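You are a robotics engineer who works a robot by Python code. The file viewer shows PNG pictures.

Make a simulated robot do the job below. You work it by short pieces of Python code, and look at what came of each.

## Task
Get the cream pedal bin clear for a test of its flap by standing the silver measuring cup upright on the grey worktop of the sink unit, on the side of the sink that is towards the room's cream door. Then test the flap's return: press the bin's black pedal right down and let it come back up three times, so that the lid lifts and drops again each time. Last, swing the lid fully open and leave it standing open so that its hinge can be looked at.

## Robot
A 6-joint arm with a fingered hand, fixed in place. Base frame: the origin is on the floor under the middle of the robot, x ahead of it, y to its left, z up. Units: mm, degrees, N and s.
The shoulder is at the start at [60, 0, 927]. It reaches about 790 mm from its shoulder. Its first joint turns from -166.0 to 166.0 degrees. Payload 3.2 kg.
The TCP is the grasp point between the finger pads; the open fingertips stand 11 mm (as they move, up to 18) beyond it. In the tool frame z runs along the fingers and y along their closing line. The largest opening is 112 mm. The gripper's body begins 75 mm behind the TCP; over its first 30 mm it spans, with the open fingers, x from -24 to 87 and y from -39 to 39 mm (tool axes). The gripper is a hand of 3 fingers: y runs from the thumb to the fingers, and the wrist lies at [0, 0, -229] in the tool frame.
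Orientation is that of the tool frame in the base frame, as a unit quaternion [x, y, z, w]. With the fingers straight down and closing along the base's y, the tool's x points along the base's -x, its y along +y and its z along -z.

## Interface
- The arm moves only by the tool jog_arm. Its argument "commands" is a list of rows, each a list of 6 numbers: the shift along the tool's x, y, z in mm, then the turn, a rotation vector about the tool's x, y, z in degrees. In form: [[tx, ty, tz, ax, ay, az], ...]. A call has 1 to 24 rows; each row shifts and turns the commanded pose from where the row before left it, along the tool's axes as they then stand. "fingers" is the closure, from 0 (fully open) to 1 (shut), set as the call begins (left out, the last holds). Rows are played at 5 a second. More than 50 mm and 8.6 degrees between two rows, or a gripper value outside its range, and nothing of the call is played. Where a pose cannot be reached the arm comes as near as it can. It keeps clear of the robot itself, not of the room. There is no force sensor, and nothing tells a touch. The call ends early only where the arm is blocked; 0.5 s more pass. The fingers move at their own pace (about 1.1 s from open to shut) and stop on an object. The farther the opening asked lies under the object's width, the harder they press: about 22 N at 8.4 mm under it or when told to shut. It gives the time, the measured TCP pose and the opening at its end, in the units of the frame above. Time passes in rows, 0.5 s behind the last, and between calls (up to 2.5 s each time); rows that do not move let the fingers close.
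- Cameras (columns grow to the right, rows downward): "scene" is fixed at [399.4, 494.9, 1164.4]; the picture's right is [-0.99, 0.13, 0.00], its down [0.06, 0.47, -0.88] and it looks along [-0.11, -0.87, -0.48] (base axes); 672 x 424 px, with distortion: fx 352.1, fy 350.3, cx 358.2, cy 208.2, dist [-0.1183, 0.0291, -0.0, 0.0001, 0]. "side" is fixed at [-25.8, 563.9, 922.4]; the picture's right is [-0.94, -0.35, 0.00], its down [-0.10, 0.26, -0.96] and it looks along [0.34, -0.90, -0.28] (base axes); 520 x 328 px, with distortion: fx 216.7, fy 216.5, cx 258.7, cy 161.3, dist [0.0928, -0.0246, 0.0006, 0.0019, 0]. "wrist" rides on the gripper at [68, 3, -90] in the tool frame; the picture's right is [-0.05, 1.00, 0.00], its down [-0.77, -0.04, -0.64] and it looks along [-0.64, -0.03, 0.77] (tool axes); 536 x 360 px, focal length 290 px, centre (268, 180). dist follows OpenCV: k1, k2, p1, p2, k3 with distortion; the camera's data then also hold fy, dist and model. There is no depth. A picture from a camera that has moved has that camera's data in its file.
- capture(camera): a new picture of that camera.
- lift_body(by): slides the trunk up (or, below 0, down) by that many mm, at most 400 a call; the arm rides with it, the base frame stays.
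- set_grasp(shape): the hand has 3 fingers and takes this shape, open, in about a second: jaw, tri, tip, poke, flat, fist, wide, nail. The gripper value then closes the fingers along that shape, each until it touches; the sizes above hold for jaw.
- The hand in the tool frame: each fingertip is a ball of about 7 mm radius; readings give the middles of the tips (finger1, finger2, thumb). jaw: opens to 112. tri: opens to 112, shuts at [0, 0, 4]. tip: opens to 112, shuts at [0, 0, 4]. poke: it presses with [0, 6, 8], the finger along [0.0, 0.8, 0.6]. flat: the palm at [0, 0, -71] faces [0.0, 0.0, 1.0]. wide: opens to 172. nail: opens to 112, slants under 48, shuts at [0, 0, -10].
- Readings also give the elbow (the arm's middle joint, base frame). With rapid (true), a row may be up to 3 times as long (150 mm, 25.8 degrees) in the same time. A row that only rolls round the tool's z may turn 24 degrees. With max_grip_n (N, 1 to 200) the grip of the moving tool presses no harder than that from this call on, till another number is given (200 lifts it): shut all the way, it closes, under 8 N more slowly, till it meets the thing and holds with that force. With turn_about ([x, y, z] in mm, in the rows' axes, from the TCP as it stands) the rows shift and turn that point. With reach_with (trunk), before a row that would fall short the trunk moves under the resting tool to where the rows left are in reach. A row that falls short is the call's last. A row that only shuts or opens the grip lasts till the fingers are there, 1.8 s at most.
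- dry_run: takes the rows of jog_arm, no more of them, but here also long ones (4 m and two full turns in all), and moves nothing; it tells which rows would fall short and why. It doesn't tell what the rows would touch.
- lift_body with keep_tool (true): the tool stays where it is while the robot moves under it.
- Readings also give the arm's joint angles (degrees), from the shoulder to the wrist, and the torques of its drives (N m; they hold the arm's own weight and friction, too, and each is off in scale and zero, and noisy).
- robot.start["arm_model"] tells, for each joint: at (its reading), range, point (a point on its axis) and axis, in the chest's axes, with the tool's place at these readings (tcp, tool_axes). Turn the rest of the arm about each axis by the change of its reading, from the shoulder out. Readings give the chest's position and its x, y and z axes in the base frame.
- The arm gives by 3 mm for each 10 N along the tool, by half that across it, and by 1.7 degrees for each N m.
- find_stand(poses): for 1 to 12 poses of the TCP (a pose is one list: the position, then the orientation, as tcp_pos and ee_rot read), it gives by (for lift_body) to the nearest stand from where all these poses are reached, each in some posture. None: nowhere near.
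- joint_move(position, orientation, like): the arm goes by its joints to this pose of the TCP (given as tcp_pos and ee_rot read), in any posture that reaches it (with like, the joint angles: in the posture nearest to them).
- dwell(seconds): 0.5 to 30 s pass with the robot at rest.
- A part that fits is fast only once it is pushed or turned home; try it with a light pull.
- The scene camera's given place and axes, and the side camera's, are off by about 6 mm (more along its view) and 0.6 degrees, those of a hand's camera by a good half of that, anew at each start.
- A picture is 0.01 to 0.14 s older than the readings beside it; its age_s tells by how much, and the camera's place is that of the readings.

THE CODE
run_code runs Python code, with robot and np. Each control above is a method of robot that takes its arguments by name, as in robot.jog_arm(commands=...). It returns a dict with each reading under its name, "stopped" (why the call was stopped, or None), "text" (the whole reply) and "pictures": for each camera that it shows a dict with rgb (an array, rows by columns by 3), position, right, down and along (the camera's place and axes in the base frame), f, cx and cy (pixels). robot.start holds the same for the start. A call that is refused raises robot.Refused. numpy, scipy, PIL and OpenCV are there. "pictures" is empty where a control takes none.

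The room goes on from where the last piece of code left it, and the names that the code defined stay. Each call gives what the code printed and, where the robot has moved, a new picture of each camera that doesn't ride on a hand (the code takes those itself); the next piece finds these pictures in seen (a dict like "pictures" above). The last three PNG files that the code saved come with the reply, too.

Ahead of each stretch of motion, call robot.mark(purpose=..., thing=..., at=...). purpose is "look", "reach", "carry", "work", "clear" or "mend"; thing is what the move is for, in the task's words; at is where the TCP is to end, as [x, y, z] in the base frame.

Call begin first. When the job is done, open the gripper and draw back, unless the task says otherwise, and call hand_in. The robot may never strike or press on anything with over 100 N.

Request:
begin()

```text
The code runs in /workdir/runs/start0.
clock: 0.0
tcp_pos: [268.3, -302.1, 1104.5]
ee_rot: [0.0, 1.0, 0.0, 0.001]
finger_gap: 111.9
shape: jaw
fingertips: [[10.3, 62.6, 4.5], [-9.9, 62.6, 4.4], [-0.4, -62.7, 4.1]]
joint angles: [55.4, 23.2, 0.0, 40.1, -111.0, -158.4, 103.6]
joint torques: [0.49, -9.12, 0.05, -3.2, 0.0, 0.03, 0.01]
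elbow: [142.2, -122.6, 1184.9]
trunk travel left (down, up): [-410.0, 180.0]
chest position: [-0.9, 0.3, 926.9]
chest axes: [[1.0, 0.0, 0.0], [0.0, 1.0, 0.0], [0.0, 0.0, 1.0]]
at 0 s; pictures: scene, side
```

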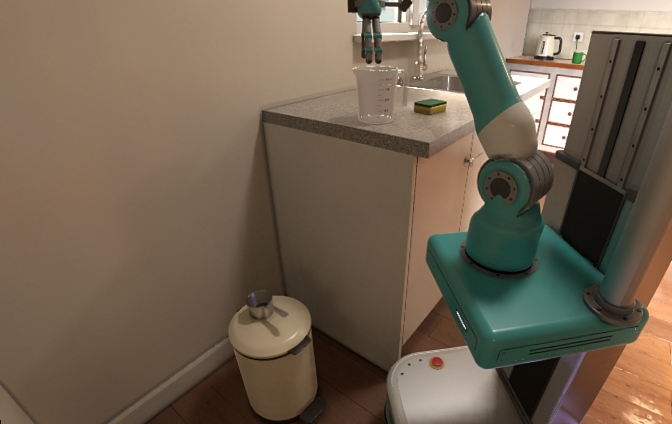

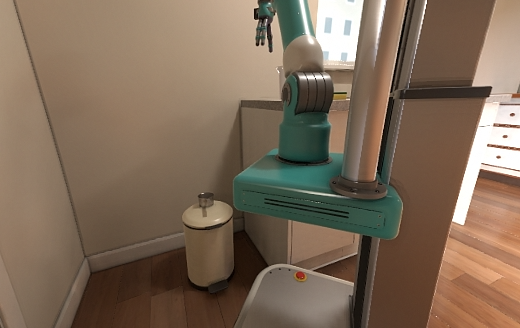

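```python
from PIL import Image
import cv2, json
print(robot.start.keys())
print(robot.start['arm_model'])
print(robot.start['text'])
P={}
for c in ['scene','side','wrist']:
    r=robot.capture(camera=c)
    p=r['pictures'][c]
    P[c]=p
    print(c,{k:v for k,v in p.items() if k!='rgb'})
    Image.fromarray(p['rgb']).resize((p['rgb'].shape[1]*2,p['rgb'].shape[0]*2),Image.LANCZOS).save(f'{c}0.png')
```

```text
dict_keys(['stopped', 'text', 'clock', 'tcp_pos', 'ee_rot', 'finger_gap', 'shape', 'fingertips', 'joint angles', 'joint torques', 'elbow', 'trunk travel left (down, up)', 'chest position', 'chest axes', 'pictures', 'arm_model'])
{'at': [55.41, 23.22, 0.0, 40.14, -111.0, -158.37, 103.56], 'range': [[-164.0, 164.0], [-84.0, 118.0], [0.0, 0.0], [2.0, 147.0], [-164.0, 164.0], [-164.0, 164.0], [-172.0, 172.0]], 'point': [[60.0, 0.0, -152.2], [60.0, 0.0, 0.1], [79.9, -28.8, 81.6], [143.9, -121.6, 258.5], [177.7, -170.6, 326.3], [267.9, -301.3, 405.9], [267.9, -301.5, 335.9]], 'axis': [[0.0, 0.0, -1.0], [0.8232, 0.5677, 0.0], [0.0, 0.0, 0.0], [0.8232, 0.5677, 0.0], [0.5075, -0.7358, 0.4484], [0.2042, -0.8426, -0.4983], [-0.0003, -0.0023, -1.0]], 'slides': [False, False, False, False, False, False, False], 'tcp': [267.8, -301.9, 177.2], 'tool_axes': [[-1.0, -0.0015, 0.0003], [-0.0015, 1.0, -0.0023], [-0.0003, -0.0023, -1.0]]}
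clock: 0.0
tcp_pos: [268.3, -302.1, 1104.5]
ee_rot: [0.0, 1.0, 0.0, 0.001]
finger_gap: 111.9
shape: jaw
fingertips: [[10.3, 62.6, 4.5], [-9.9, 62.6, 4.4], [-0.4, -62.7, 4.1]]
joint angles: [55.4, 23.2, 0.0, 40.1, -111.0, -158.4, 103.6]
joint torques: [0.49, -9.12, 0.05, -3.2, 0.0, 0.03, 0.01]
elbow: [142.2, -122.6, 1184.9]
trunk travel left (down, up): [-410.0, 180.0]
chest position: [-0.9, 0.3, 926.9]
chest axes: [[1.0, 0.0, 0.0], [0.0, 1.0, 0.0], [0.0, 0.0, 1.0]]
scene {'position': array([ 399.4,  494.9, 1164.4]), 'right': array([-0.9916,  0.1296,  0.    ]), 'down': array([ 0.062 ,  0.4743, -0.8782]), 'along': array([-0.1138, -0.8708, -0.4784]), 'f': 352.1, 'cx': 358.2, 'cy': 208.2, 'fy': 350.3, 'dist': array([-1.183e-01,  2.910e-02, -0.000e+00,  1.000e-04,  0.000e+00]), 'model': 'radial', 'age_s': 0.093}
side {'position': array([-25.8, 563.9, 922.4]), 'right': array([-0.9366, -0.3505,  0.    ]), 'down': array([-0.0983,  0.2627, -0.9598]), 'along': array([ 0.3364, -0.899 , -0.2805]), 'f': 216.7, 'cx': 258.7, 'cy': 161.3, 'fy': 216.5, 'dist': array([ 0.0928, -0.0246,  0.0006,  0.0019,  0.    ]), 'model': 'radial', 'age_s': 0.104}
wrist {'position': array([ 201.6, -299.1, 1195.8]), 'right': array([ 0.0458,  0.999 , -0.0017]), 'down': array([ 0.77  , -0.0341,  0.6371]), 'along': array([ 0.6364, -0.0305, -0.7708]), 'f': 289.8, 'cx': 268.0, 'cy': 180.0, 'age_s': 0.076}
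at 0 s; pictures: scene0.png, side0.png, wrist0.png
```

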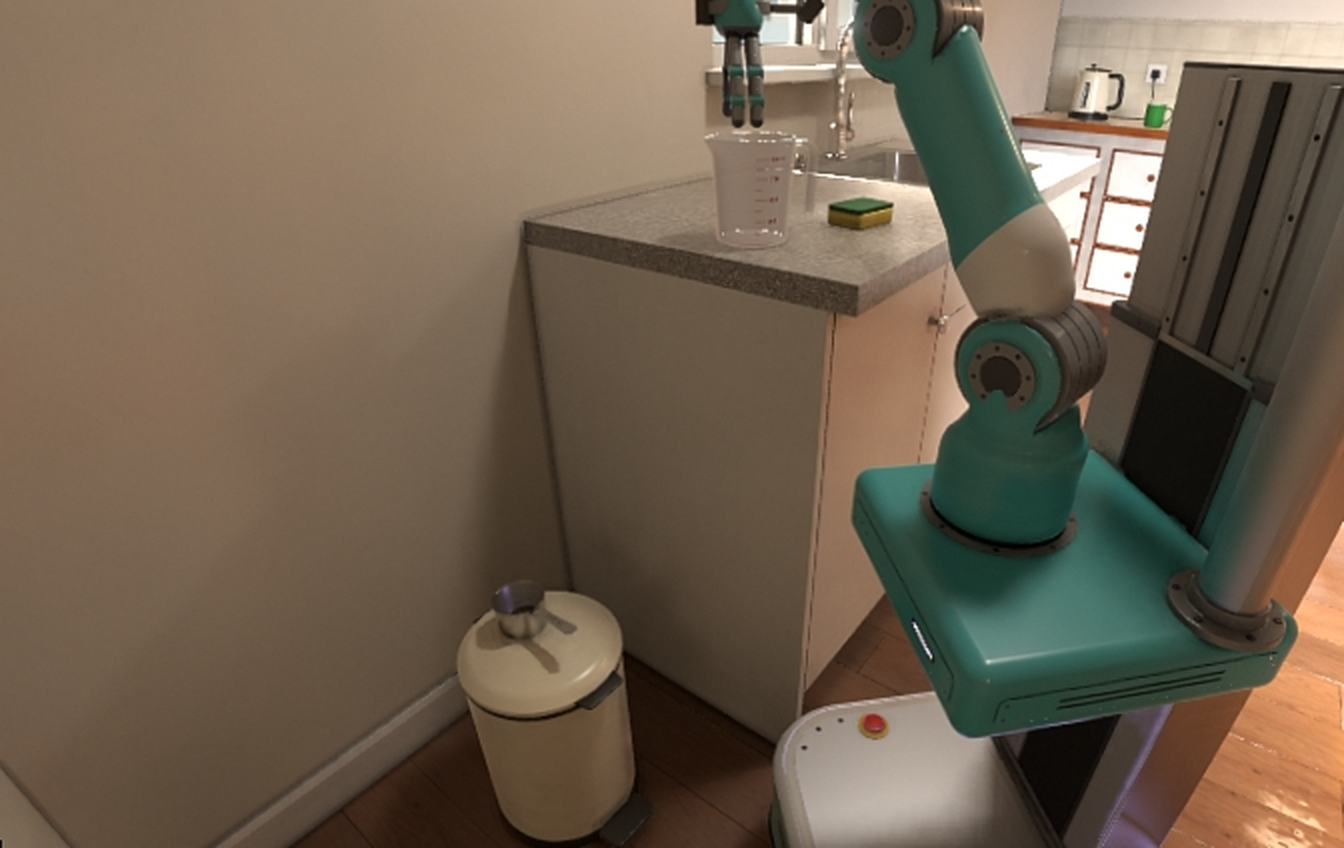

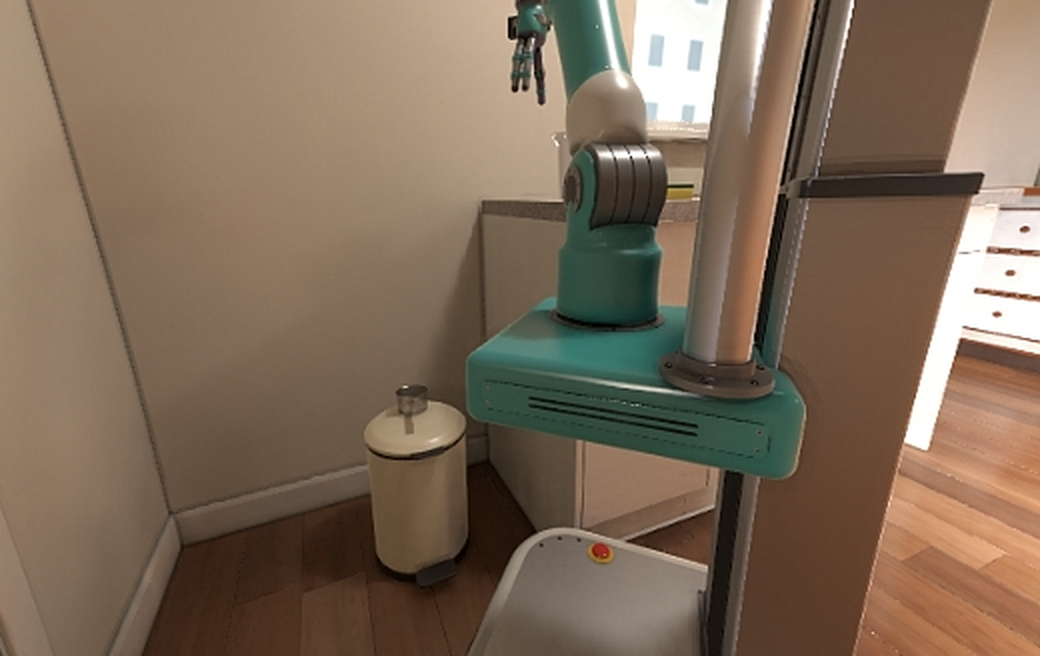

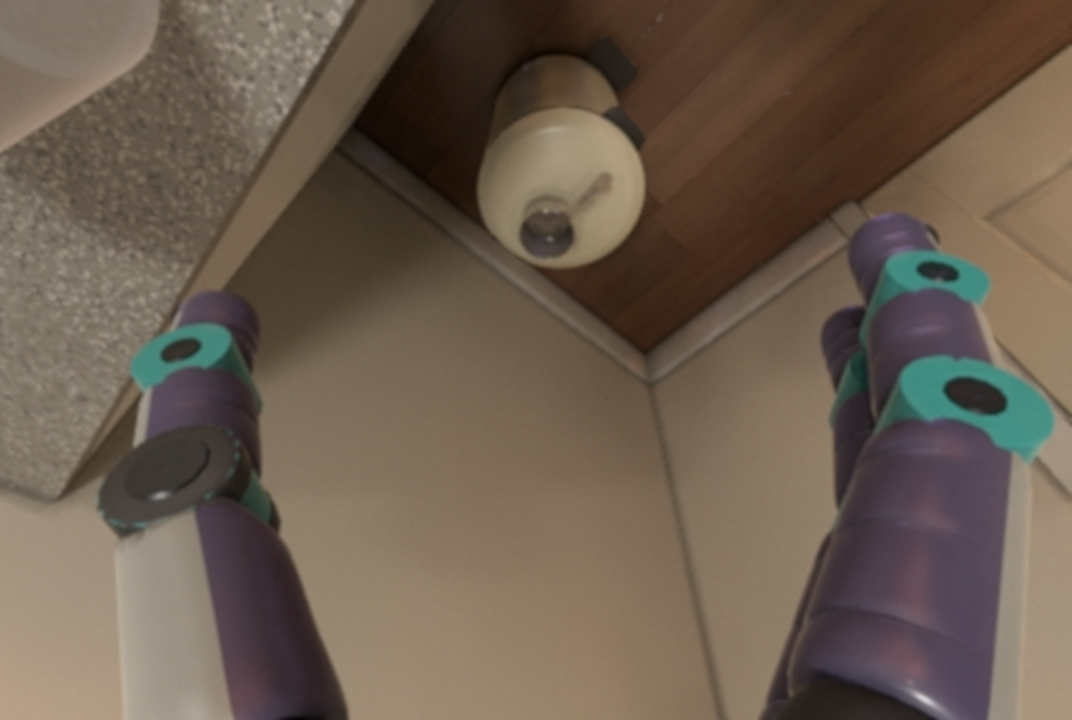

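```python
from scipy.spatial.transform import Rotation as R
def ray(p,u,v):
    fx=p['f'];fy=p.get('fy',fx)
    K=np.array([[fx,0,p['cx']],[0,fy,p['cy']],[0,0,1.]])
    d=np.array(p.get('dist',np.zeros(5)),float)
    x,y=cv2.undistortPointsIter(np.array([[[u,v]]],float),K,d,None,None,(cv2.TERM_CRITERIA_COUNT|cv2.TERM_CRITERIA_EPS,100,1e-9))[0,0]
    w=x*np.array(p['right'])+y*np.array(p['down'])+np.array(p['along'])
    return np.array(p['position'],float),w/np.linalg.norm(w)
def proj(p,X):
    X=np.atleast_2d(np.array(X,float))-np.array(p['position'])
    M=np.array([p['right'],p['down'],p['along']])
    c=X@M.T
    fx=p['f'];fy=p.get('fy',fx)
    K=np.array([[fx,0,p['cx']],[0,fy,p['cy']],[0,0,1.]])
    d=np.array(p.get('dist',np.zeros(5)),float)
    return cv2.projectPoints(c,np.zeros(3),np.zeros(3),K,d)[0][:,0]
def onz(p,u,v,z):
    o,w=ray(p,u,v);return o+w*(z-o[2])/w[2]
def tri(*obs):
    A=np.zeros((3,3));b=np.zeros(3);rs=[]
    for p,u,v in obs:
        o,w=ray(p,u,v);M=np.eye(3)-np.outer(w,w);A+=M;b+=M@o;rs.append((o,M))
    X=np.linalg.solve(A,b)
    return X.round(1),[round(float(np.linalg.norm(M@(X-o))),1) for o,M in rs]
from PIL import ImageDraw
def crop(p,box,s,name,pts=None,gain=1.0,grid=10):
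    a=np.clip(p['rgb'].astype(float)*gain,0,255).astype(np.uint8)
    im=Image.fromarray(a).crop(box).resize(((box[2]-box[0])*s,(box[3]-box[1])*s),Image.BICUBIC)
    d=ImageDraw.Draw(im)
    if grid:
        for u in range((box[0]//grid+1)*grid,box[2],grid):
            x=(u-box[0]+.5)*s;d.line([(x,0),(x,6)],fill='yellow');d.text((x-8,8),str(u),fill='yellow')
        for v in range((box[1]//grid+1)*grid,box[3],grid):
            y=(v-box[1]+.5)*s;d.line([(0,y),(6,y)],fill='yellow');d.text((8,y-5),str(v),fill='yellow')
    if pts is not None:
        for u,v in proj(p,pts):
            x=(u-box[0]+.5)*s;y=(v-box[1]+.5)*s
            d.ellipse([x-1.5,y-1.5,x+1.5,y+1.5],fill='red')
    im.save(name)
crop(P['scene'],(215,275,345,424),7,'a.png',gain=1.5)
crop(P['side'],(170,180,250,305),8,'b.png',gain=1.5)
crop(P['wrist'],(225,5,340,145),7,'c.png',gain=1.5)
```

```text
at 0 s; pictures: a.png, b.png, c.png
```

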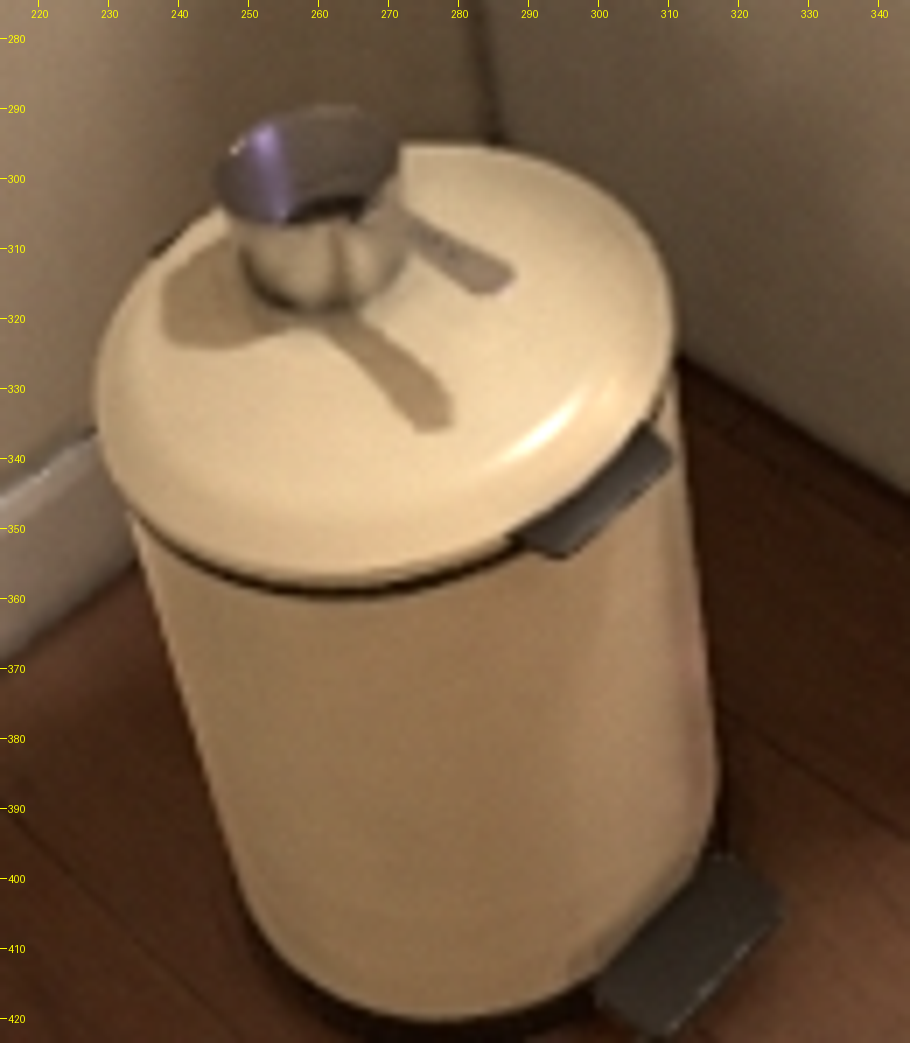

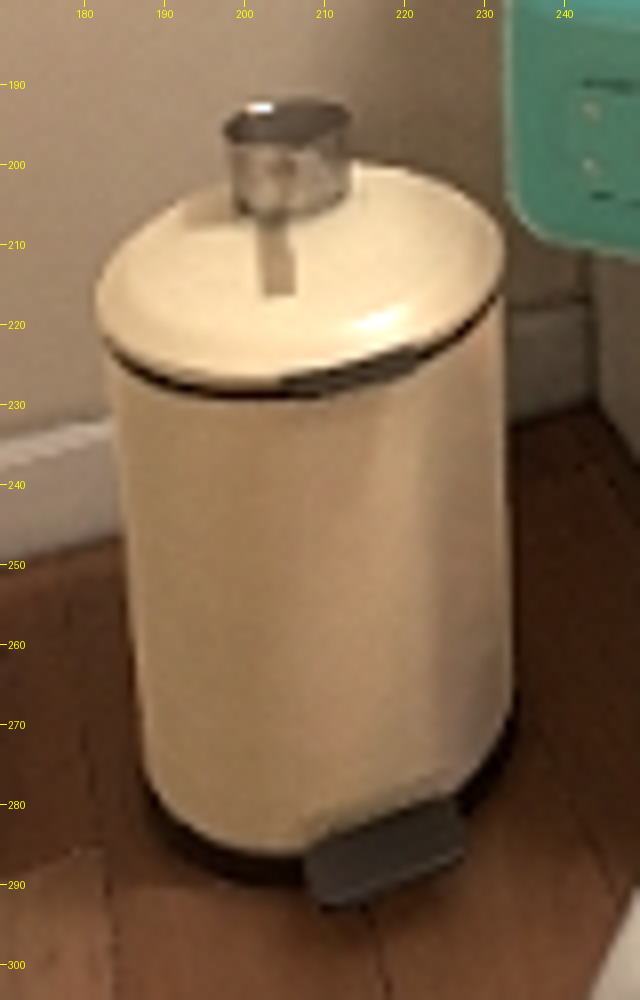

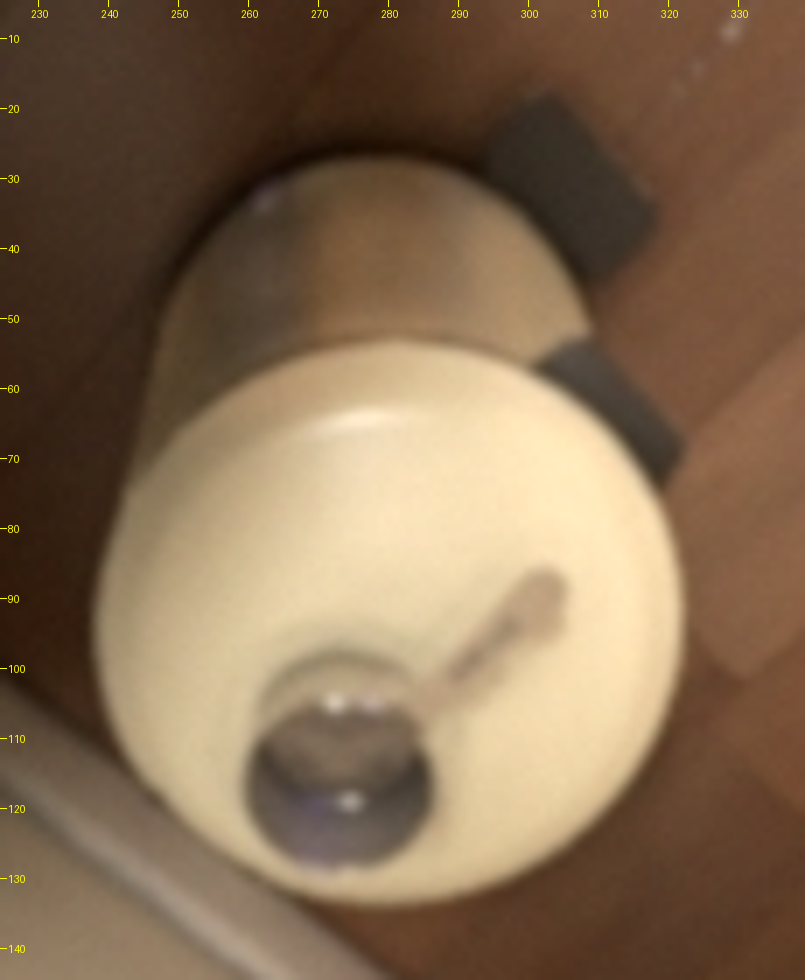

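```python
S,D,W=P['scene'],P['side'],P['wrist']
print('cup rim',tri((S,258.3,298),(D,205.3,194.7),(W,272.7,117)))
print('handle end',tri((S,285.5,314.5),(W,302.5,88.5)))
print('tab outer A',tri((S,311,340),(D,221.5,224.5),(W,307.5,52.7)))
print('tab outer B',tri((S,294.7,353.5),(D,209,228),(W,322,68)))
print('pedal outer A',tri((S,326.3,403.5),(D,227.6,286),(W,302.5,17)))
print('pedal outer B',tri((S,308.5,422.5),(D,211,292),(W,318.5,34.5)))
print('lid ctr',tri((S,269.3,327),(D,207,214),(W,280,93.5)))
print('worktop back corner',tri((S,262,110.5),(D,241,100),(W,28,250)))
print('room corner floor',tri((D,91,272),(W,324,176)))
for z in [860,880,900]:
    print(z,[onz(S,u,v,z).round() for u,v in [(262,110.5),(428.5,144),(376,120),(430,111),(355,88),(440,92)]])
crop(S,(250,50,490,170),5,'a.png',gain=1.2)
crop(D,(225,55,365,125),8,'b.png',gain=1.2)
```

```text
cup rim (array([ 591.8, -304.6,  442.4]), [0.7, 1.0, 0.9])
handle end (array([ 507.8, -222.9,  449.1]), [0.1, 0.1])
tab outer A (array([ 443.9, -203. ,  360.8]), [1.0, 0.9, 0.5])
tab outer B (array([ 487.3, -161.5,  359.2]), [2.9, 3.3, 1.2])
pedal outer A (array([ 415.6, -190.3,   47.6]), [2.9, 2.0, 1.9])
pedal outer B (array([ 473.9, -131.6,   48.9]), [3.4, 2.2, 2.0])
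lid ctr (array([ 568.5, -279. ,  347.1]), [2.0, 4.4, 5.8])
worktop back corner (array([ 565.9, -702.6,  906.1]), [4.8, 2.4, 3.1])
room corner floor (array([1152.5,  -55.1,   25.3]), [1.3, 1.3])
860 [array([ 592., -890.,  860.]), array([  86., -403.,  860.]), array([ 185., -678.,  860.]), array([ -43., -792.,  860.]), array([  177., -1332.,   860.]), array([ -221., -1184.,   860.])]
880 [array([ 579., -799.,  880.]), array([ 107., -344.,  880.]), array([ 199., -601.,  880.]), array([ -14., -707.,  880.]), array([  192., -1212.,   880.]), array([ -180., -1074.,   880.])]
900 [array([ 566., -708.,  900.]), array([ 128., -285.,  900.]), array([ 213., -524.,  900.]), array([  15., -623.,  900.]), array([  206., -1092.,   900.]), array([-140., -964.,  900.])]
at 0 s; pictures: a.png, b.png
```

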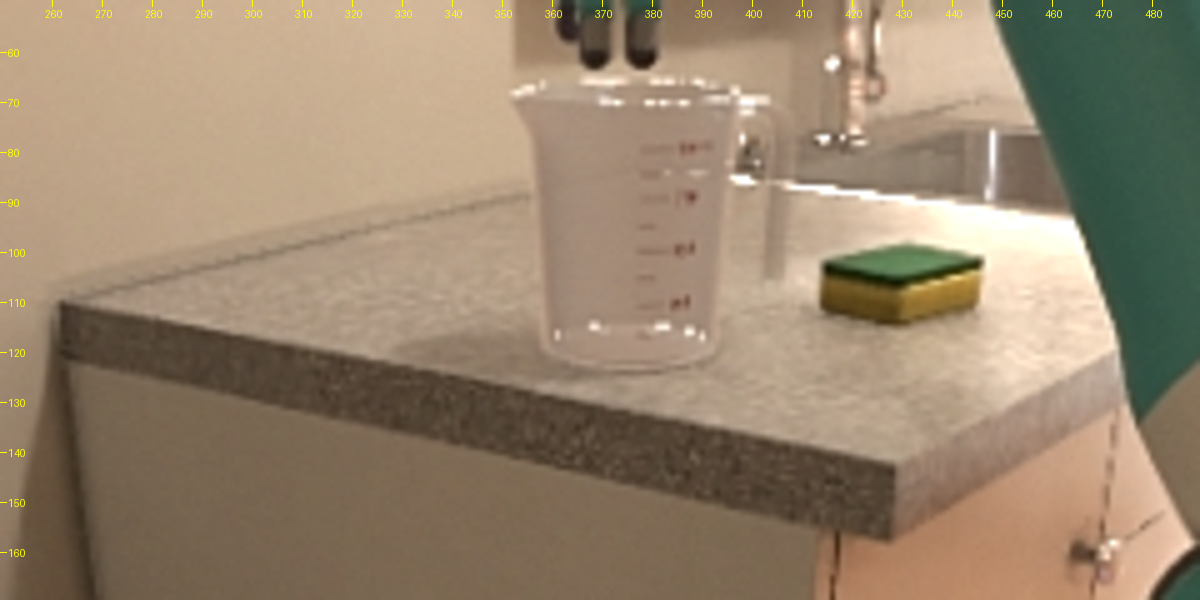

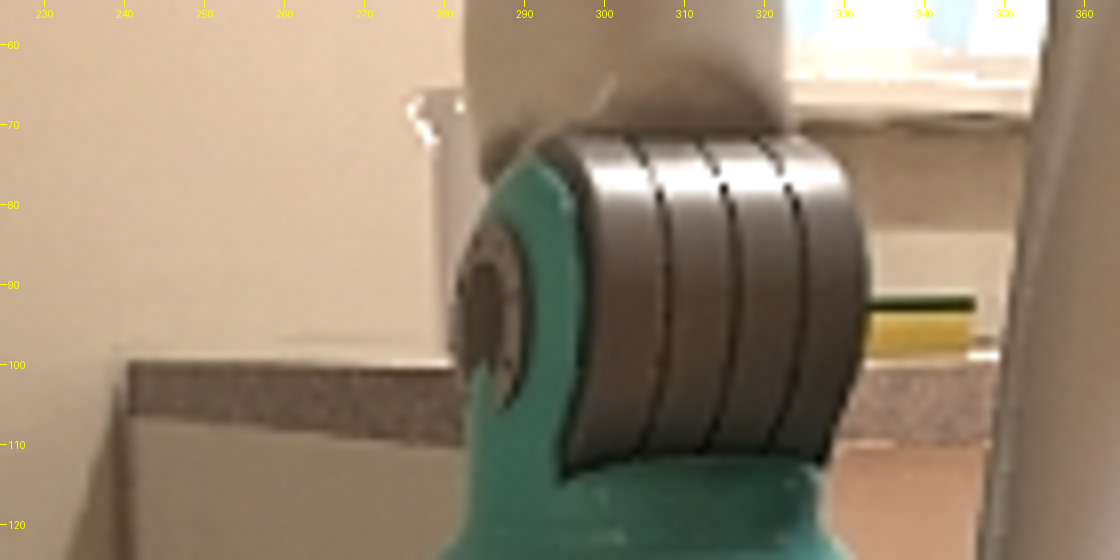

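```python
from scipy.optimize import least_squares
AM=robot.start['arm_model']
q0=np.array(AM['at']);PT=np.array(AM['point']);AX=np.array(AM['axis']);RG=np.array(AM['range'])
T0=np.eye(4);T0[:3,:3]=np.array(AM['tool_axes']).T;T0[:3,3]=AM['tcp']
T0[:3,:3]=R.from_matrix(T0[:3,:3]).as_matrix()
CH0=np.array([0.,0.,927.])
def fk(q,h=927.,full=False):
    T=np.eye(4);T[:3,3]=[0.3,0,h];pts=[]
    for i in range(7):
        pts.append(T[:3,:3]@PT[i]+T[:3,3])
        if i==2: continue
        Rm=R.from_rotvec(AX[i]/np.linalg.norm(AX[i])*np.radians(q[i]-q0[i])).as_matrix()
        A=np.eye(4);A[:3,:3]=Rm;A[:3,3]=PT[i]-Rm@PT[i];T=T@A
    T=T@T0
    return (T,np.array(pts)) if full else T
IDX=[0,1,3,4,5,6]
def ik(pos,Rm,h,qi):
    def f(x):
        q=np.zeros(7);q[IDX]=x;T=fk(q,h)
        return np.r_[T[:3,3]-pos,200*R.from_matrix(T[:3,:3]@Rm.T).as_rotvec()]
    x0=np.clip(np.array(qi,float)[IDX],RG[IDX,0]+.01,RG[IDX,1]-.01)
    s=least_squares(f,x0,bounds=(RG[IDX,0],RG[IDX,1]),max_nfev=60)
    q=np.zeros(7);q[IDX]=s.x
    return q,np.linalg.norm(s.fun)
def ori(az,tilt,roll):
    # z of the tool leans 'tilt' from straight down toward azimuth az; roll 0: tool x toward the robot/down
    return (R.from_euler('z',az,degrees=True)*R.from_euler('y',180-tilt,degrees=True)*R.from_euler('z',roll,degrees=True)).as_matrix()
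print(ori(0,0,0).round(2),ori(0,30,0).round(2))
def allik(pos,Rm,h):
    out=[]
    az=-np.degrees(np.arctan2(pos[1],pos[0]-60))
    for a in (-120,-40,40,120):
      for b in (-90,90):
        for c in (-110,0,110):
            q,e=ik(np.array(pos,float),Rm,h,[az,50,0,60,a,b,c])
            if e<1 and not any(np.abs(q-o).max()<2 for o in out): out.append(q)
    return [o.round() for o in out]
for roll in (0,180):
    print(roll,allik([592,-305,420],ori(-44,30,roll),700))
print('estop',tri((S,437,361),(D,300,275.5)))
for z in (200,250,280):
    print(z,[onz(S,u,v,z).round() for u,v in [(388,385),(392,368),(405,356),(465,347),(392,423)]],[onz(D,u,v,z).round() for u,v in [(235,327),(256,279),(268,267),(285,264),(352,283)]])
print('platform',tri((S,428,240),(D,274,150)),tri((S,480,340),(D,236,178)))
print('jug spout',tri((S,352.5,68),(D,276,67.5)))
print('jug',[onz(S,u,v,905).round() for u,v in [(357.5,118.5),(393.5,118.5),(375.5,123.5),(428.5,142.5),(262,110),(472,119.5),(414,110),(429,114),(445,109.5),(407,87.5),(463,93)]])
print('edge wrist',[onz(W,u,v,905).round() for u,v in [(28,250),(100,131),(177,0),(78,15),(60,37),(0,75)]])
```

```text
[[-1.  0.  0.]
 [ 0.  1.  0.]
 [-0.  0. -1.]] [[-0.87  0.    0.5 ]
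 [ 0.    1.    0.  ]
 [-0.5   0.   -0.87]]
0 [array([ 27.,  70.,   0.,  64., -32.,  23., -56.]), array([ 27.,  70.,   0.,  64., 160., -23., 136.])]
180 [array([ 27.,  70.,   0.,  64., -32.,  23., 124.]), array([ 27.,  70.,   0.,  64., 160., -23., -44.])]
estop (array([  71.3, -161.3,  248.9]), [2.5, 2.5])
200 [array([ 226., -136.,  200.]), array([ 202., -195.,  200.]), array([ 150., -234.,  200.]), array([ -60., -239.,  200.]), array([239., -17., 200.])] [array([241.,  72., 200.]), array([ 245., -127.,  200.]), array([ 219., -206.,  200.]), array([ 153., -250.,  200.]), array([-120., -251.,  200.])]
250 [array([ 235., -104.,  250.]), array([ 212., -159.,  250.]), array([ 163., -196.,  250.]), array([ -36., -201.,  250.]), array([247.,   9., 250.])] [array([223., 106., 250.]), array([226., -79., 250.]), array([ 202., -153.,  250.]), array([ 141., -194.,  250.]), array([-113., -195.,  250.])]
280 [array([241., -84., 280.]), array([ 218., -137.,  280.]), array([ 171., -174.,  280.]), array([ -22., -178.,  280.]), array([252.,  25., 280.])] [array([211., 127., 280.]), array([215., -51., 280.]), array([ 192., -121.,  280.]), array([ 133., -160.,  280.]), array([-109., -161.,  280.])]
platform (array([171.5, -98. , 755.8]), [4.5, 4.5]) (array([175.2, 171.6, 754.7]), [2.8, 2.8])
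jug spout (array([ 285.4, -494.5, 1053.3]), [0.4, 0.4])
jug [array([ 268., -529.,  905.]), array([ 162., -516.,  905.]), array([ 225., -466.,  905.]), array([ 129., -281.,  905.]), array([ 564., -693.,  905.]), array([ -72., -485.,  905.]), array([  71., -620.,  905.]), array([  38., -562.,  905.]), array([ -35., -619.,  905.]), array([  -19., -1052.,   905.]), array([-220., -912.,  905.])]
edge wrist [array([ 572., -708.,  905.]), array([ 361., -499.,  905.]), array([ 237., -380.,  905.]), array([ 245., -470.,  905.]), array([ 262., -495.,  905.]), array([ 293., -573.,  905.])]
at 0 s; pictures: none, as the robot has not moved
```

```python
def c2p(box,s,pts): return [(box[0]+x/s-.5,box[1]+y/s-.5) for x,y in pts]
bS=(215,275);bD=(170,180);bW=(225,5)
def fitcirc(obs,x0,fixz=None):
    def f(x):
        z=x[2] if fixz is None else fixz
        r=[]
        for p,pts in obs:
            for u,v in pts:
                X=onz(p,u,v,z);r.append(np.hypot(X[0]-x[0],X[1]-x[1])-x[3])
        return r
    s=least_squares(f,x0);return s.x.round(1),np.round(np.std(s.fun),1)
lidS=c2p(bS,7,[(94,390),(110,465),(170,535),(250,572),(340,586),(430,572),(500,540),(650,410),(675,320)])
lidD=c2p(bD,8,[(96,295),(115,340),(180,372),(250,378),(440,330),(490,290),(504,250)])
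lidW=c2p(bW,7,[(92,625),(125,495),(230,385),(400,340),(520,362),(660,485),(684,600),(650,740),(540,860),(385,906),(250,875),(150,785)])
print('lid',fitcirc([(S,lidS),(D,lidD),(W,lidW)],[560,-280,360,120]))
footS=c2p(bS,7,[(250,915),(310,985),(440,1020),(560,995),(715,810)])
footD=c2p(bD,8,[(147,775),(200,835),(275,852),(480,765),(512,705)])
footW=c2p(bW,7,[(165,305),(250,195),(375,157),(480,185),(560,265)])
print('foot',fitcirc([(S,footS),(D,footD),(W,footW)],[560,-280,30,120]))
cupS=c2p(bS,7,[(213,178),(240,135),(320,106),(385,122),(402,155),(350,205),(275,222),(230,208)])
cupD=c2p(bD,8,[(223,130),(255,106),(310,99),(350,112),(320,135),(260,145)])
cupW=c2p(bW,7,[(245,785),(275,728),(340,705),(410,735),(433,790),(400,850),(335,870),(268,843)])
print('cup rim',fitcirc([(S,cupS),(D,cupD),(W,cupW)],[590,-300,440,35]))
cbS=c2p(bS,7,[(243,270),(275,303),(325,314),(375,297),(405,260)])
cbD=c2p(bD,8,[(235,208),(280,217),(325,210),(350,192)])
cbW=c2p(bW,7,[(258,712),(290,665),(345,651),(400,668)])
print('cup base',fitcirc([(S,cbS),(D,cbD),(W,cbW)],[590,-300,400,35]))
```

```text
lid (array([ 567.6, -281.1,  359. ,  126.4]), np.float64(1.8))
foot (array([ 567.5, -281.8,   30.4,  122.4]), np.float64(0.8))
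cup rim (array([ 591.8, -304.8,  443.2,   37.1]), np.float64(2.0))
cup base (array([ 589.4, -302.3,  395.1,   36.8]), np.float64(1.1))
at 0 s; pictures: none, as the robot has not moved
```

```python
BC=np.array([567.5,-281.5,0]);AZ=-44.2
U=np.array([np.cos(np.radians(AZ)),np.sin(np.radians(AZ)),0]);Z=np.array([0,0,1.]);V=np.cross(Z,U)
def B(u,v,z): return BC+u*U+v*V+z*Z
for az in (-44,-30,-15):
  for roll in (0,180):
    print('grasp',az,roll,allik([591,-304,420],ori(az,30,roll),780))
for az in (-97,-80,-65):
  for roll in (0,180):
    print('place',az,roll,allik([113,-402,930],ori(az,30,roll),780))
for roll in (0,90,-90,180):
    print('pedal',roll,allik(B(-152,0,40),ori(AZ,30,roll),540))
for roll in (0,90,-90,180):
    print('lid0',roll,allik(B(-135,0,348),ori(AZ,75,roll),540))
    print('lid1',roll,allik(B(170,0,590),ori(AZ,85,roll),540))
```

```text
grasp -44 0 [array([ 27.,  83.,   0.,  54., -36.,  19., -50.]), array([ 27.,  83.,   0.,  54., 154., -19., 140.])]
grasp -44 180 [array([ 27.,  83.,   0.,  54., -36.,  19., 130.]), array([ 27.,  83.,   0.,  54., 154., -19., -40.])]
grasp -30 0 [array([ 30.,  82.,   0.,  56.,  -4.,  14., -93.])]
grasp -30 180 [array([30., 82.,  0., 57., -4., 14., 87.])]
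grasp -15 0 [array([  33.,   83.,    0.,   54., -143.,  -20.,   49.]), array([  33.,   83.,    0.,   54.,   27.,   20., -142.])]
grasp -15 180 [array([  33.,   83.,    0.,   54., -143.,  -20., -132.]), array([33., 83.,  0., 54., 27., 20., 38.])]
place -97 0 [array([ 77.,   1.,   0.,  85., -33.,  78., -90.])]
place -97 180 [array([ 77.,   1.,   0.,  85., -33.,  78.,  90.])]
place -80 0 [array([  84.,   -0.,    0.,   86., -157.,  -76.,  107.]), array([  84.,   -0.,    0.,   86.,  -19.,   76., -115.])]
place -80 180 [array([  84.,   -0.,    0.,   86., -157.,  -76.,  -73.]), array([ 84.,  -0.,   0.,  86., -19.,  76.,  65.])]
place -65 0 [array([  89.,    1.,    0.,   84., -145.,  -79.,   86.]), array([  89.,    1.,    0.,   85.,  -10.,   79., -139.])]
place -65 180 [array([  89.,    1.,    0.,   85., -145.,  -79.,  -94.]), array([ 89.,   1.,   0.,  85., -10.,  79.,  41.])]
pedal 0 [array([  17.,   91.,    0.,   88., -161.,   34.,   81.]), array([ 17.,  91.,   0.,  88.,  36., -34., -82.])]
pedal 90 [array([  17.,   91.,    0.,   88., -161.,   34.,  171.]), array([ 17.,  91.,   0.,  88.,  36., -34.,   8.])]
pedal -90 [array([  17.,   91.,    0.,   88., -161.,   34.,   -9.]), array([  17.,   91.,    0.,   88.,   36.,  -34., -172.])]
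pedal 180 [array([  17.,   91.,    0.,   88., -161.,   34.,  -99.]), array([ 17.,  91.,   0.,  88.,  36., -34.,  98.])]
lid0 0 [array([   8.,   58.,    0.,  133.,   66., -100.,  -53.])]
lid1 0 [array([  27.,   58.,    0.,   53., -138.,   26.,   38.]), array([  27.,   58.,    0.,   53.,   55.,  -26., -128.])]
lid0 90 [array([   8.,   58.,    0.,  133.,   66., -100.,   37.])]
lid1 90 [array([ 27.,  58.,   0.,  53.,  55., -26., -38.]), array([  27.,   58.,    0.,   53., -138.,   26.,  128.])]
lid0 -90 [array([   8.,   58.,    0.,  133.,   66., -100., -143.])]
lid1 -90 [array([  27.,   58.,    0.,   53., -138.,   26.,  -52.]), array([ 27.,  58.,   0.,  53.,  55., -26., 142.])]
lid0 180 [array([   8.,   58.,    0.,  133.,   66., -100.,  127.])]
lid1 180 [array([  27.,   58.,    0.,   53., -138.,   26., -142.]), array([ 27.,  58.,   0.,  53.,  55., -26.,  52.])]
at 0 s; pictures: none, as the robot has not moved
```

```python
from scipy.spatial.transform import Slerp, RotationSpline
from scipy.interpolate import CubicSpline, PchipInterpolator
st=robot.start
def cur(): return np.array(st['tcp_pos'],float),R.from_quat(st['ee_rot']).as_matrix()
def hh(): return st['chest position'][2]
def show(r):
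    print({k:(np.round(r[k],3).tolist() if not isinstance(r[k],(str,type(None))) else r[k]) for k in ['stopped','clock','tcp_pos','ee_rot','finger_gap','fingertips','joint angles','joint torques','chest position'] if k in r})
def path(wps,start=None,vmax=42,wmax=7.5,ease=2):
    p0,R0=start if start is not None else cur()
    ps=np.array([p0]+[w[0] for w in wps],float);Rs=R.from_matrix(np.array([R0]+[w[1] for w in wps]))
    d=np.maximum(np.linalg.norm(np.diff(ps,axis=0),axis=1)/vmax,np.degrees((Rs[:-1].inv()*Rs[1:]).magnitude())/wmax)+1e-6
    t=np.r_[0,np.cumsum(d)]
    fp=PchipInterpolator(t,ps);rv=(Rs[0].inv()*Rs).as_rotvec();fr=PchipInterpolator(t,rv)
    tt=np.linspace(0,t[-1],400);pp=fp(tt);rr=Rs[0]*R.from_rotvec(fr(tt))
    ds=np.maximum(np.linalg.norm(np.diff(pp,axis=0),axis=1)/vmax,np.degrees((rr[:-1].inv()*rr[1:]).magnitude())/wmax)+1e-9
    s=np.r_[0,np.cumsum(ds)]
    n=1
    while True:
        w=np.array([min(1,(i+1)/(ease+1),(n-i)/(ease+1)) for i in range(n)])
        if w.sum()>=s[-1]-1e-6: break
        n+=1
    ss=np.cumsum(w)/w.sum()*s[-1];ti=np.interp(ss,s,tt)
    return [(fp(x),(Rs[0]*R.from_rotvec(fr(x))).as_matrix()) for x in ti]
def rows(poses,start=None):
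    p,Rm=start if start is not None else cur();out=[]
    for p1,R1 in poses:
        out.append(np.r_[Rm.T@(p1-p),np.degrees(R.from_matrix(Rm.T@R1).as_rotvec())].round(3).tolist());p,Rm=p1,R1
    return out
WC=np.array([129,-281.]);WA=np.array([0.72,-0.694]);WB=np.array([-0.694,-0.72])
def dtop(X):
    r=X[:2]-WC;return np.linalg.norm([max(0,-r@WA),max(0,-r@WB),max(0,X[2]-905)])
def djug(X): return np.hypot(max(0,np.hypot(X[0]-214,X[1]+520)-62),max(0,X[2]-1055))
def dbin(X): return np.hypot(max(0,np.hypot(*(X-BC)[:2])-126),max(0,X[2]-395))
def sim(poses,q,h,every=1):
    for i,(p,Rm) in enumerate(poses):
        q,e=ik(p,Rm,h,q);T,pts=fk(q,h,True)
        arm=[pts[1]+(pts[3]-pts[1])*t for t in np.linspace(0,1,6)]+[pts[3]+(pts[5]-pts[3])*t for t in np.linspace(0,1,6)]+[p-Rm[:,2]*t for t in (200,160,120)]
        cam=p+Rm@np.array([80,0,-80])
        if i%every==0 or i==len(poses)-1: print(i,p.round(),q.round(),round(e,1),'arm top/jug/bin',[round(min(f(x) for x in arm)) for f in (dtop,djug,dbin)],'tcp',[round(f(p)) for f in (dtop,djug,dbin)],'cam',[round(f(cam)) for f in (dtop,djug,dbin)])
    return q
def jog(poses,**k):
    global st
    rw=rows(poses);assert len(rw)<=24,len(rw)
    st=robot.jog_arm(commands=rw,**k);show(st);return st
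def cap(c='wrist'):
    return robot.capture(camera=c)['pictures'][c]
RGp=ori(-15,25,0);G=np.array([591,-304,425.])
PRE=G-RGp[:,2]*35+Z*60
p1=path([(PRE+Z*167,RGp)])
q=sim(p1,q0,927)
print(robot.dry_run(commands=rows(p1))['text'])
q=sim(path([(G,RGp)],start=(PRE,RGp)),q,760)
RPl=ori(-70,25,0)
p2=path([(G+Z*70,RGp),(np.array([470,-260,800.]),ori(-20,25,0)),(np.array([300,-290,985.]),ori(-42,25,0)),(np.array([150,-385,990.]),ori(-66,25,0)),(np.array([113,-402,960.]),RPl)],start=(G,RGp))
q=sim(p2,q,760)
```

```text
0 [ 276. -302. 1094.] [  55.   22.    0.   45. -119. -148.   96.] 0.0 arm top/jug/bin [269, 229, 700] tcp [208, 169, 718] cam [269, 197, 816]
1 [ 292. -302. 1072.] [  53.   20.    0.   53. -129. -134.   88.] 0.0 arm top/jug/bin [273, 217, 700] tcp [194, 170, 694] cam [248, 184, 789]
2 [ 316. -302. 1040.] [  51.   20.    0.   62. -137. -118.   81.] 0.0 arm top/jug/bin [275, 205, 700] tcp [177, 179, 657] cam [217, 171, 750]
3 [ 339. -302. 1007.] [  49.   20.    0.   68. -143. -106.   77.] 0.0 arm top/jug/bin [254, 199, 700] tcp [166, 190, 621] cam [189, 167, 710]
4 [ 363. -302.  975.] [  47.   21.    0.   74. -147.  -95.   75.] 0.0 arm top/jug/bin [234, 200, 700] tcp [164, 203, 585] cam [166, 172, 670]
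5 [ 387. -301.  943.] [  46.   24.    0.   77. -150.  -84.   73.] 0.0 arm top/jug/bin [219, 208, 670] tcp [169, 217, 550] cam [149, 181, 630]
6 [ 411. -301.  910.] [  44.   27.    0.   80. -152.  -75.   72.] 0.0 arm top/jug/bin [208, 217, 635] tcp [181, 232, 516] cam [142, 191, 591]
7 [ 434. -301.  878.] [  42.   30.    0.   82. -154.  -67.   70.] 0.0 arm top/jug/bin [203, 226, 601] tcp [197, 249, 483] cam [145, 203, 552]
8 [ 458. -301.  846.] [  40.   34.    0.   82. -155.  -59.   69.] 0.0 arm top/jug/bin [205, 235, 566] tcp [214, 266, 451] cam [159, 216, 513]
9 [ 482. -301.  813.] [  39.   39.    0.   81. -156.  -52.   68.] 0.0 arm top/jug/bin [213, 247, 533] tcp [231, 284, 418] cam [176, 230, 474]
10 [ 506. -301.  781.] [  37.   45.    0.   79. -156.  -45.   68.] 0.0 arm top/jug/bin [222, 259, 499] tcp [247, 303, 386] cam [193, 245, 436]
11 [ 529. -300.  748.] [  36.   50.    0.   76. -156.  -40.   67.] 0.0 arm top/jug/bin [229, 270, 465] tcp [264, 322, 353] cam [210, 262, 399]
12 [ 553. -300.  716.] [  34.   57.    0.   72. -156.  -36.   67.] 0.0 arm top/jug/bin [226, 281, 431] tcp [280, 342, 321] cam [228, 279, 363]
13 [ 569. -300.  695.] [  33.   61.    0.   68. -156.  -34.   67.] 0.0 arm top/jug/bin [221, 287, 409] tcp [291, 355, 300] cam [240, 291, 339]
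14 [ 577. -300.  684.] [  33.   64.    0.   65. -156.  -33.   68.] 0.0 arm top/jug/bin [219, 290, 397] tcp [297, 362, 289] cam [245, 297, 327]
every row is in reach
fingertips at the last pose, as now bent (base frame): [[584.0, -239.0, 674.0], [602.0, -243.0, 682.0], [560.0, -362.0, 679.0]]
0 [ 578. -301.  507.] [  33.   65.    0.   64. -156.  -32.   67.] 0.0 arm top/jug/bin [199, 291, 220] tcp [298, 363, 112] cam [246, 298, 150]
1 [ 581. -301.  486.] [  33.   69.    0.   61. -155.  -31.   67.] 0.0 arm top/jug/bin [200, 292, 200] tcp [299, 366, 91] cam [248, 299, 130]
2 [ 586. -303.  456.] [  33.   74.    0.   56. -155.  -31.   67.] 0.0 arm top/jug/bin [201, 293, 169] tcp [302, 369, 61] cam [250, 302, 99]
3 [ 589. -304.  435.] [  33.   78.    0.   52. -156.  -31.   67.] 0.0 arm top/jug/bin [202, 294, 149] tcp [303, 371, 40] cam [252, 304, 79]
4 [ 591. -304.  425.] [  33.   81.    0.   50. -156.  -31.   67.] 0.0 arm top/jug/bin [202, 294, 139] tcp [304, 372, 30] cam [253, 305, 69]
0 [ 591. -304.  439.] [  33.   78.    0.   52. -156.  -31.   68.] 0.0 arm top/jug/bin [202, 294, 152] tcp [304, 372, 44] cam [253, 305, 82]
1 [ 591. -304.  466.] [  33.   74.    0.   55. -156.  -33.   69.] 0.0 arm top/jug/bin [202, 294, 180] tcp [304, 372, 71] cam [253, 305, 109]
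2 [ 591. -304.  506.] [  33.   68.    0.   58. -156.  -36.   71.] 0.0 arm top/jug/bin [201, 294, 220] tcp [304, 372, 111] cam [253, 305, 150]
3 [ 586. -301.  547.] [  33.   62.    0.   62. -157.  -38.   73.] 0.0 arm top/jug/bin [200, 294, 261] tcp [303, 370, 152] cam [252, 303, 191]
4 [ 576. -295.  586.] [  33.   55.    0.   67. -157.  -40.   75.] 0.0 arm top/jug/bin [200, 294, 300] tcp [300, 364, 191] cam [249, 301, 230]
5 [ 563. -288.  624.] [  33.   48.    0.   72. -157.  -43.   76.] 0.0 arm top/jug/bin [200, 294, 338] tcp [296, 357, 229] cam [246, 297, 268]
6 [ 547. -281.  661.] [  33.   42.    0.   76. -157.  -45.   79.] 0.0 arm top/jug/bin [203, 293, 374] tcp [291, 348, 266] cam [242, 293, 304]
7 [ 529. -273.  696.] [  33.   35.    0.   80. -157.  -48.   81.] 0.0 arm top/jug/bin [208, 291, 410] tcp [284, 339, 301] cam [236, 289, 341]
8 [ 510. -267.  732.] [  33.   29.    0.   82. -157.  -52.   83.] 0.0 arm top/jug/bin [214, 287, 445] tcp [275, 328, 337] cam [228, 284, 377]
9 [ 490. -262.  767.] [  34.   24.    0.   83. -156.  -57.   86.] 0.0 arm top/jug/bin [219, 281, 480] tcp [264, 316, 372] cam [219, 279, 415]
10 [ 469. -260.  802.] [  36.   19.    0.   83. -155.  -64.   89.] 0.0 arm top/jug/bin [222, 274, 516] tcp [251, 302, 407] cam [208, 273, 453]
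11 [ 448. -261.  837.] [  37.   15.    0.   81. -153.  -71.   92.] 0.0 arm top/jug/bin [220, 266, 552] tcp [236, 287, 442] cam [196, 266, 491]
12 [ 426. -263.  871.] [  39.   12.    0.   77. -151.  -78.   96.] 0.0 arm top/jug/bin [215, 259, 583] tcp [219, 271, 476] cam [183, 260, 528]
13 [ 403. -267.  904.] [  41.   10.    0.   73. -149.  -87.  101.] 0.0 arm top/jug/bin [215, 249, 583] tcp [200, 254, 511] cam [174, 254, 566]
14 [ 378. -272.  936.] [  44.    9.    0.   68. -146.  -95.  106.] 0.0 arm top/jug/bin [218, 237, 583] tcp [182, 235, 544] cam [170, 249, 602]
15 [ 348. -278.  963.] [  47.    7.    0.   63. -143. -103.  111.] 0.0 arm top/jug/bin [222, 225, 583] tcp [165, 215, 576] cam [169, 245, 635]
16 [ 314. -286.  982.] [  51.    6.    0.   60. -140. -109.  115.] 0.0 arm top/jug/bin [222, 214, 583] tcp [146, 192, 601] cam [165, 241, 662]
17 [ 276. -300.  986.] [  57.    3.    0.   62. -140. -110.  115.] 0.0 arm top/jug/bin [210, 200, 583] tcp [120, 166, 614] cam [151, 234, 676]
18 [ 241. -322.  988.] [  64.    4.    0.   61. -139. -111.  115.] 0.0 arm top/jug/bin [200, 181, 583] tcp [96, 138, 627] cam [137, 222, 687]
19 [ 208. -346.  989.] [  70.    5.    0.   59. -138. -112.  115.] 0.0 arm top/jug/bin [194, 163, 583] tcp [85, 112, 640] cam [127, 209, 697]
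20 [ 175. -370.  990.] [  76.    8.    0.   55. -137. -113.  115.] 0.0 arm top/jug/bin [194, 149, 583] tcp [85, 93, 656] cam [124, 198, 708]
21 [ 141. -390.  987.] [  82.   10.    0.   52. -136. -114.  114.] 0.0 arm top/jug/bin [191, 144, 583] tcp [82, 88, 670] cam [122, 193, 718]
22 [ 122. -398.  970.] [  85.    9.    0.   59. -139. -107.  109.] 0.0 arm top/jug/bin [173, 142, 583] tcp [65, 91, 665] cam [105, 194, 710]
23 [ 113. -402.  960.] [  86.    8.    0.   62. -141. -103.  107.] 0.0 arm top/jug/bin [164, 142, 583] tcp [55, 93, 662] cam [96, 196, 706]
at 0 s; pictures: scene, side
```

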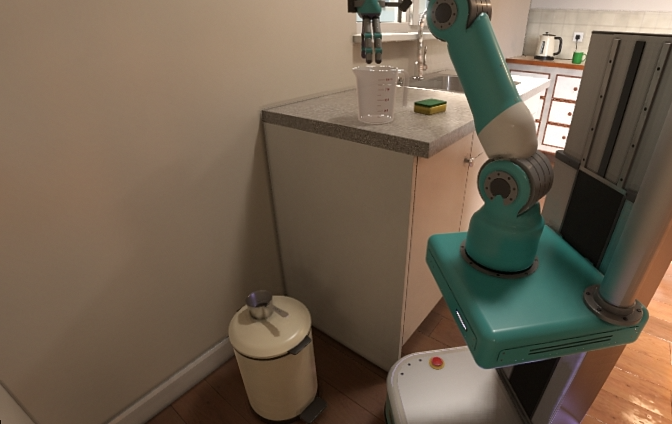

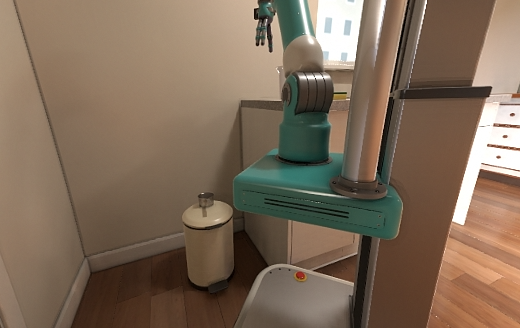

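```python
robot.mark(purpose='reach',thing='silver measuring cup',at=G.tolist())
jog(p1)
W1=cap()
st=robot.lift_body(by=-167);show(st)
W2=cap()
th=np.linspace(0,2*np.pi,36,endpoint=False)
def circ(c,r): return np.array(c)+r*np.c_[np.cos(th),np.sin(th),0*th]
model=np.r_[circ([591.8,-304.8,443],37),circ([591,-304,395],35),circ(B(0,0,359),126)]
crop(W1,(0,0,536,360),2,'a.png',model,grid=50)
crop(W2,(0,0,536,360),2,'b.png',model,grid=50)
```

```text
{'stopped': None, 'clock': 3.5, 'tcp_pos': [574.6, -300.6, 682.1], 'ee_rot': [0.127, 0.969, -0.027, 0.212], 'finger_gap': 111.9, 'fingertips': [[10.3, 62.6, 4.5], [-9.9, 62.6, 4.4], [-0.4, -62.7, 4.1]], 'joint angles': [33.1, 63.6, 0.0, 65.4, -155.5, -32.9, 67.5], 'joint torques': [0.81, -14.6, 0.25, -3.34, 0.12, 0.32, -0.01], 'chest position': [-0.9, 0.3, 927.0]}
{'stopped': None, 'clock': 6.2, 'tcp_pos': [575.5, -300.1, 516.9], 'ee_rot': [0.127, 0.968, -0.027, 0.213], 'finger_gap': 111.9, 'fingertips': [[10.3, 62.6, 4.5], [-9.9, 62.6, 4.4], [-0.4, -62.7, 4.1]], 'joint angles': [33.1, 63.6, 0.0, 65.5, -155.4, -32.7, 67.4], 'joint torques': [0.46, -14.3, 0.26, -4.06, 0.07, 0.36, -0.02], 'chest position': [1.1, -0.2, 761.3]}
at 6 s; pictures: scene, side, a.png, b.png
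```

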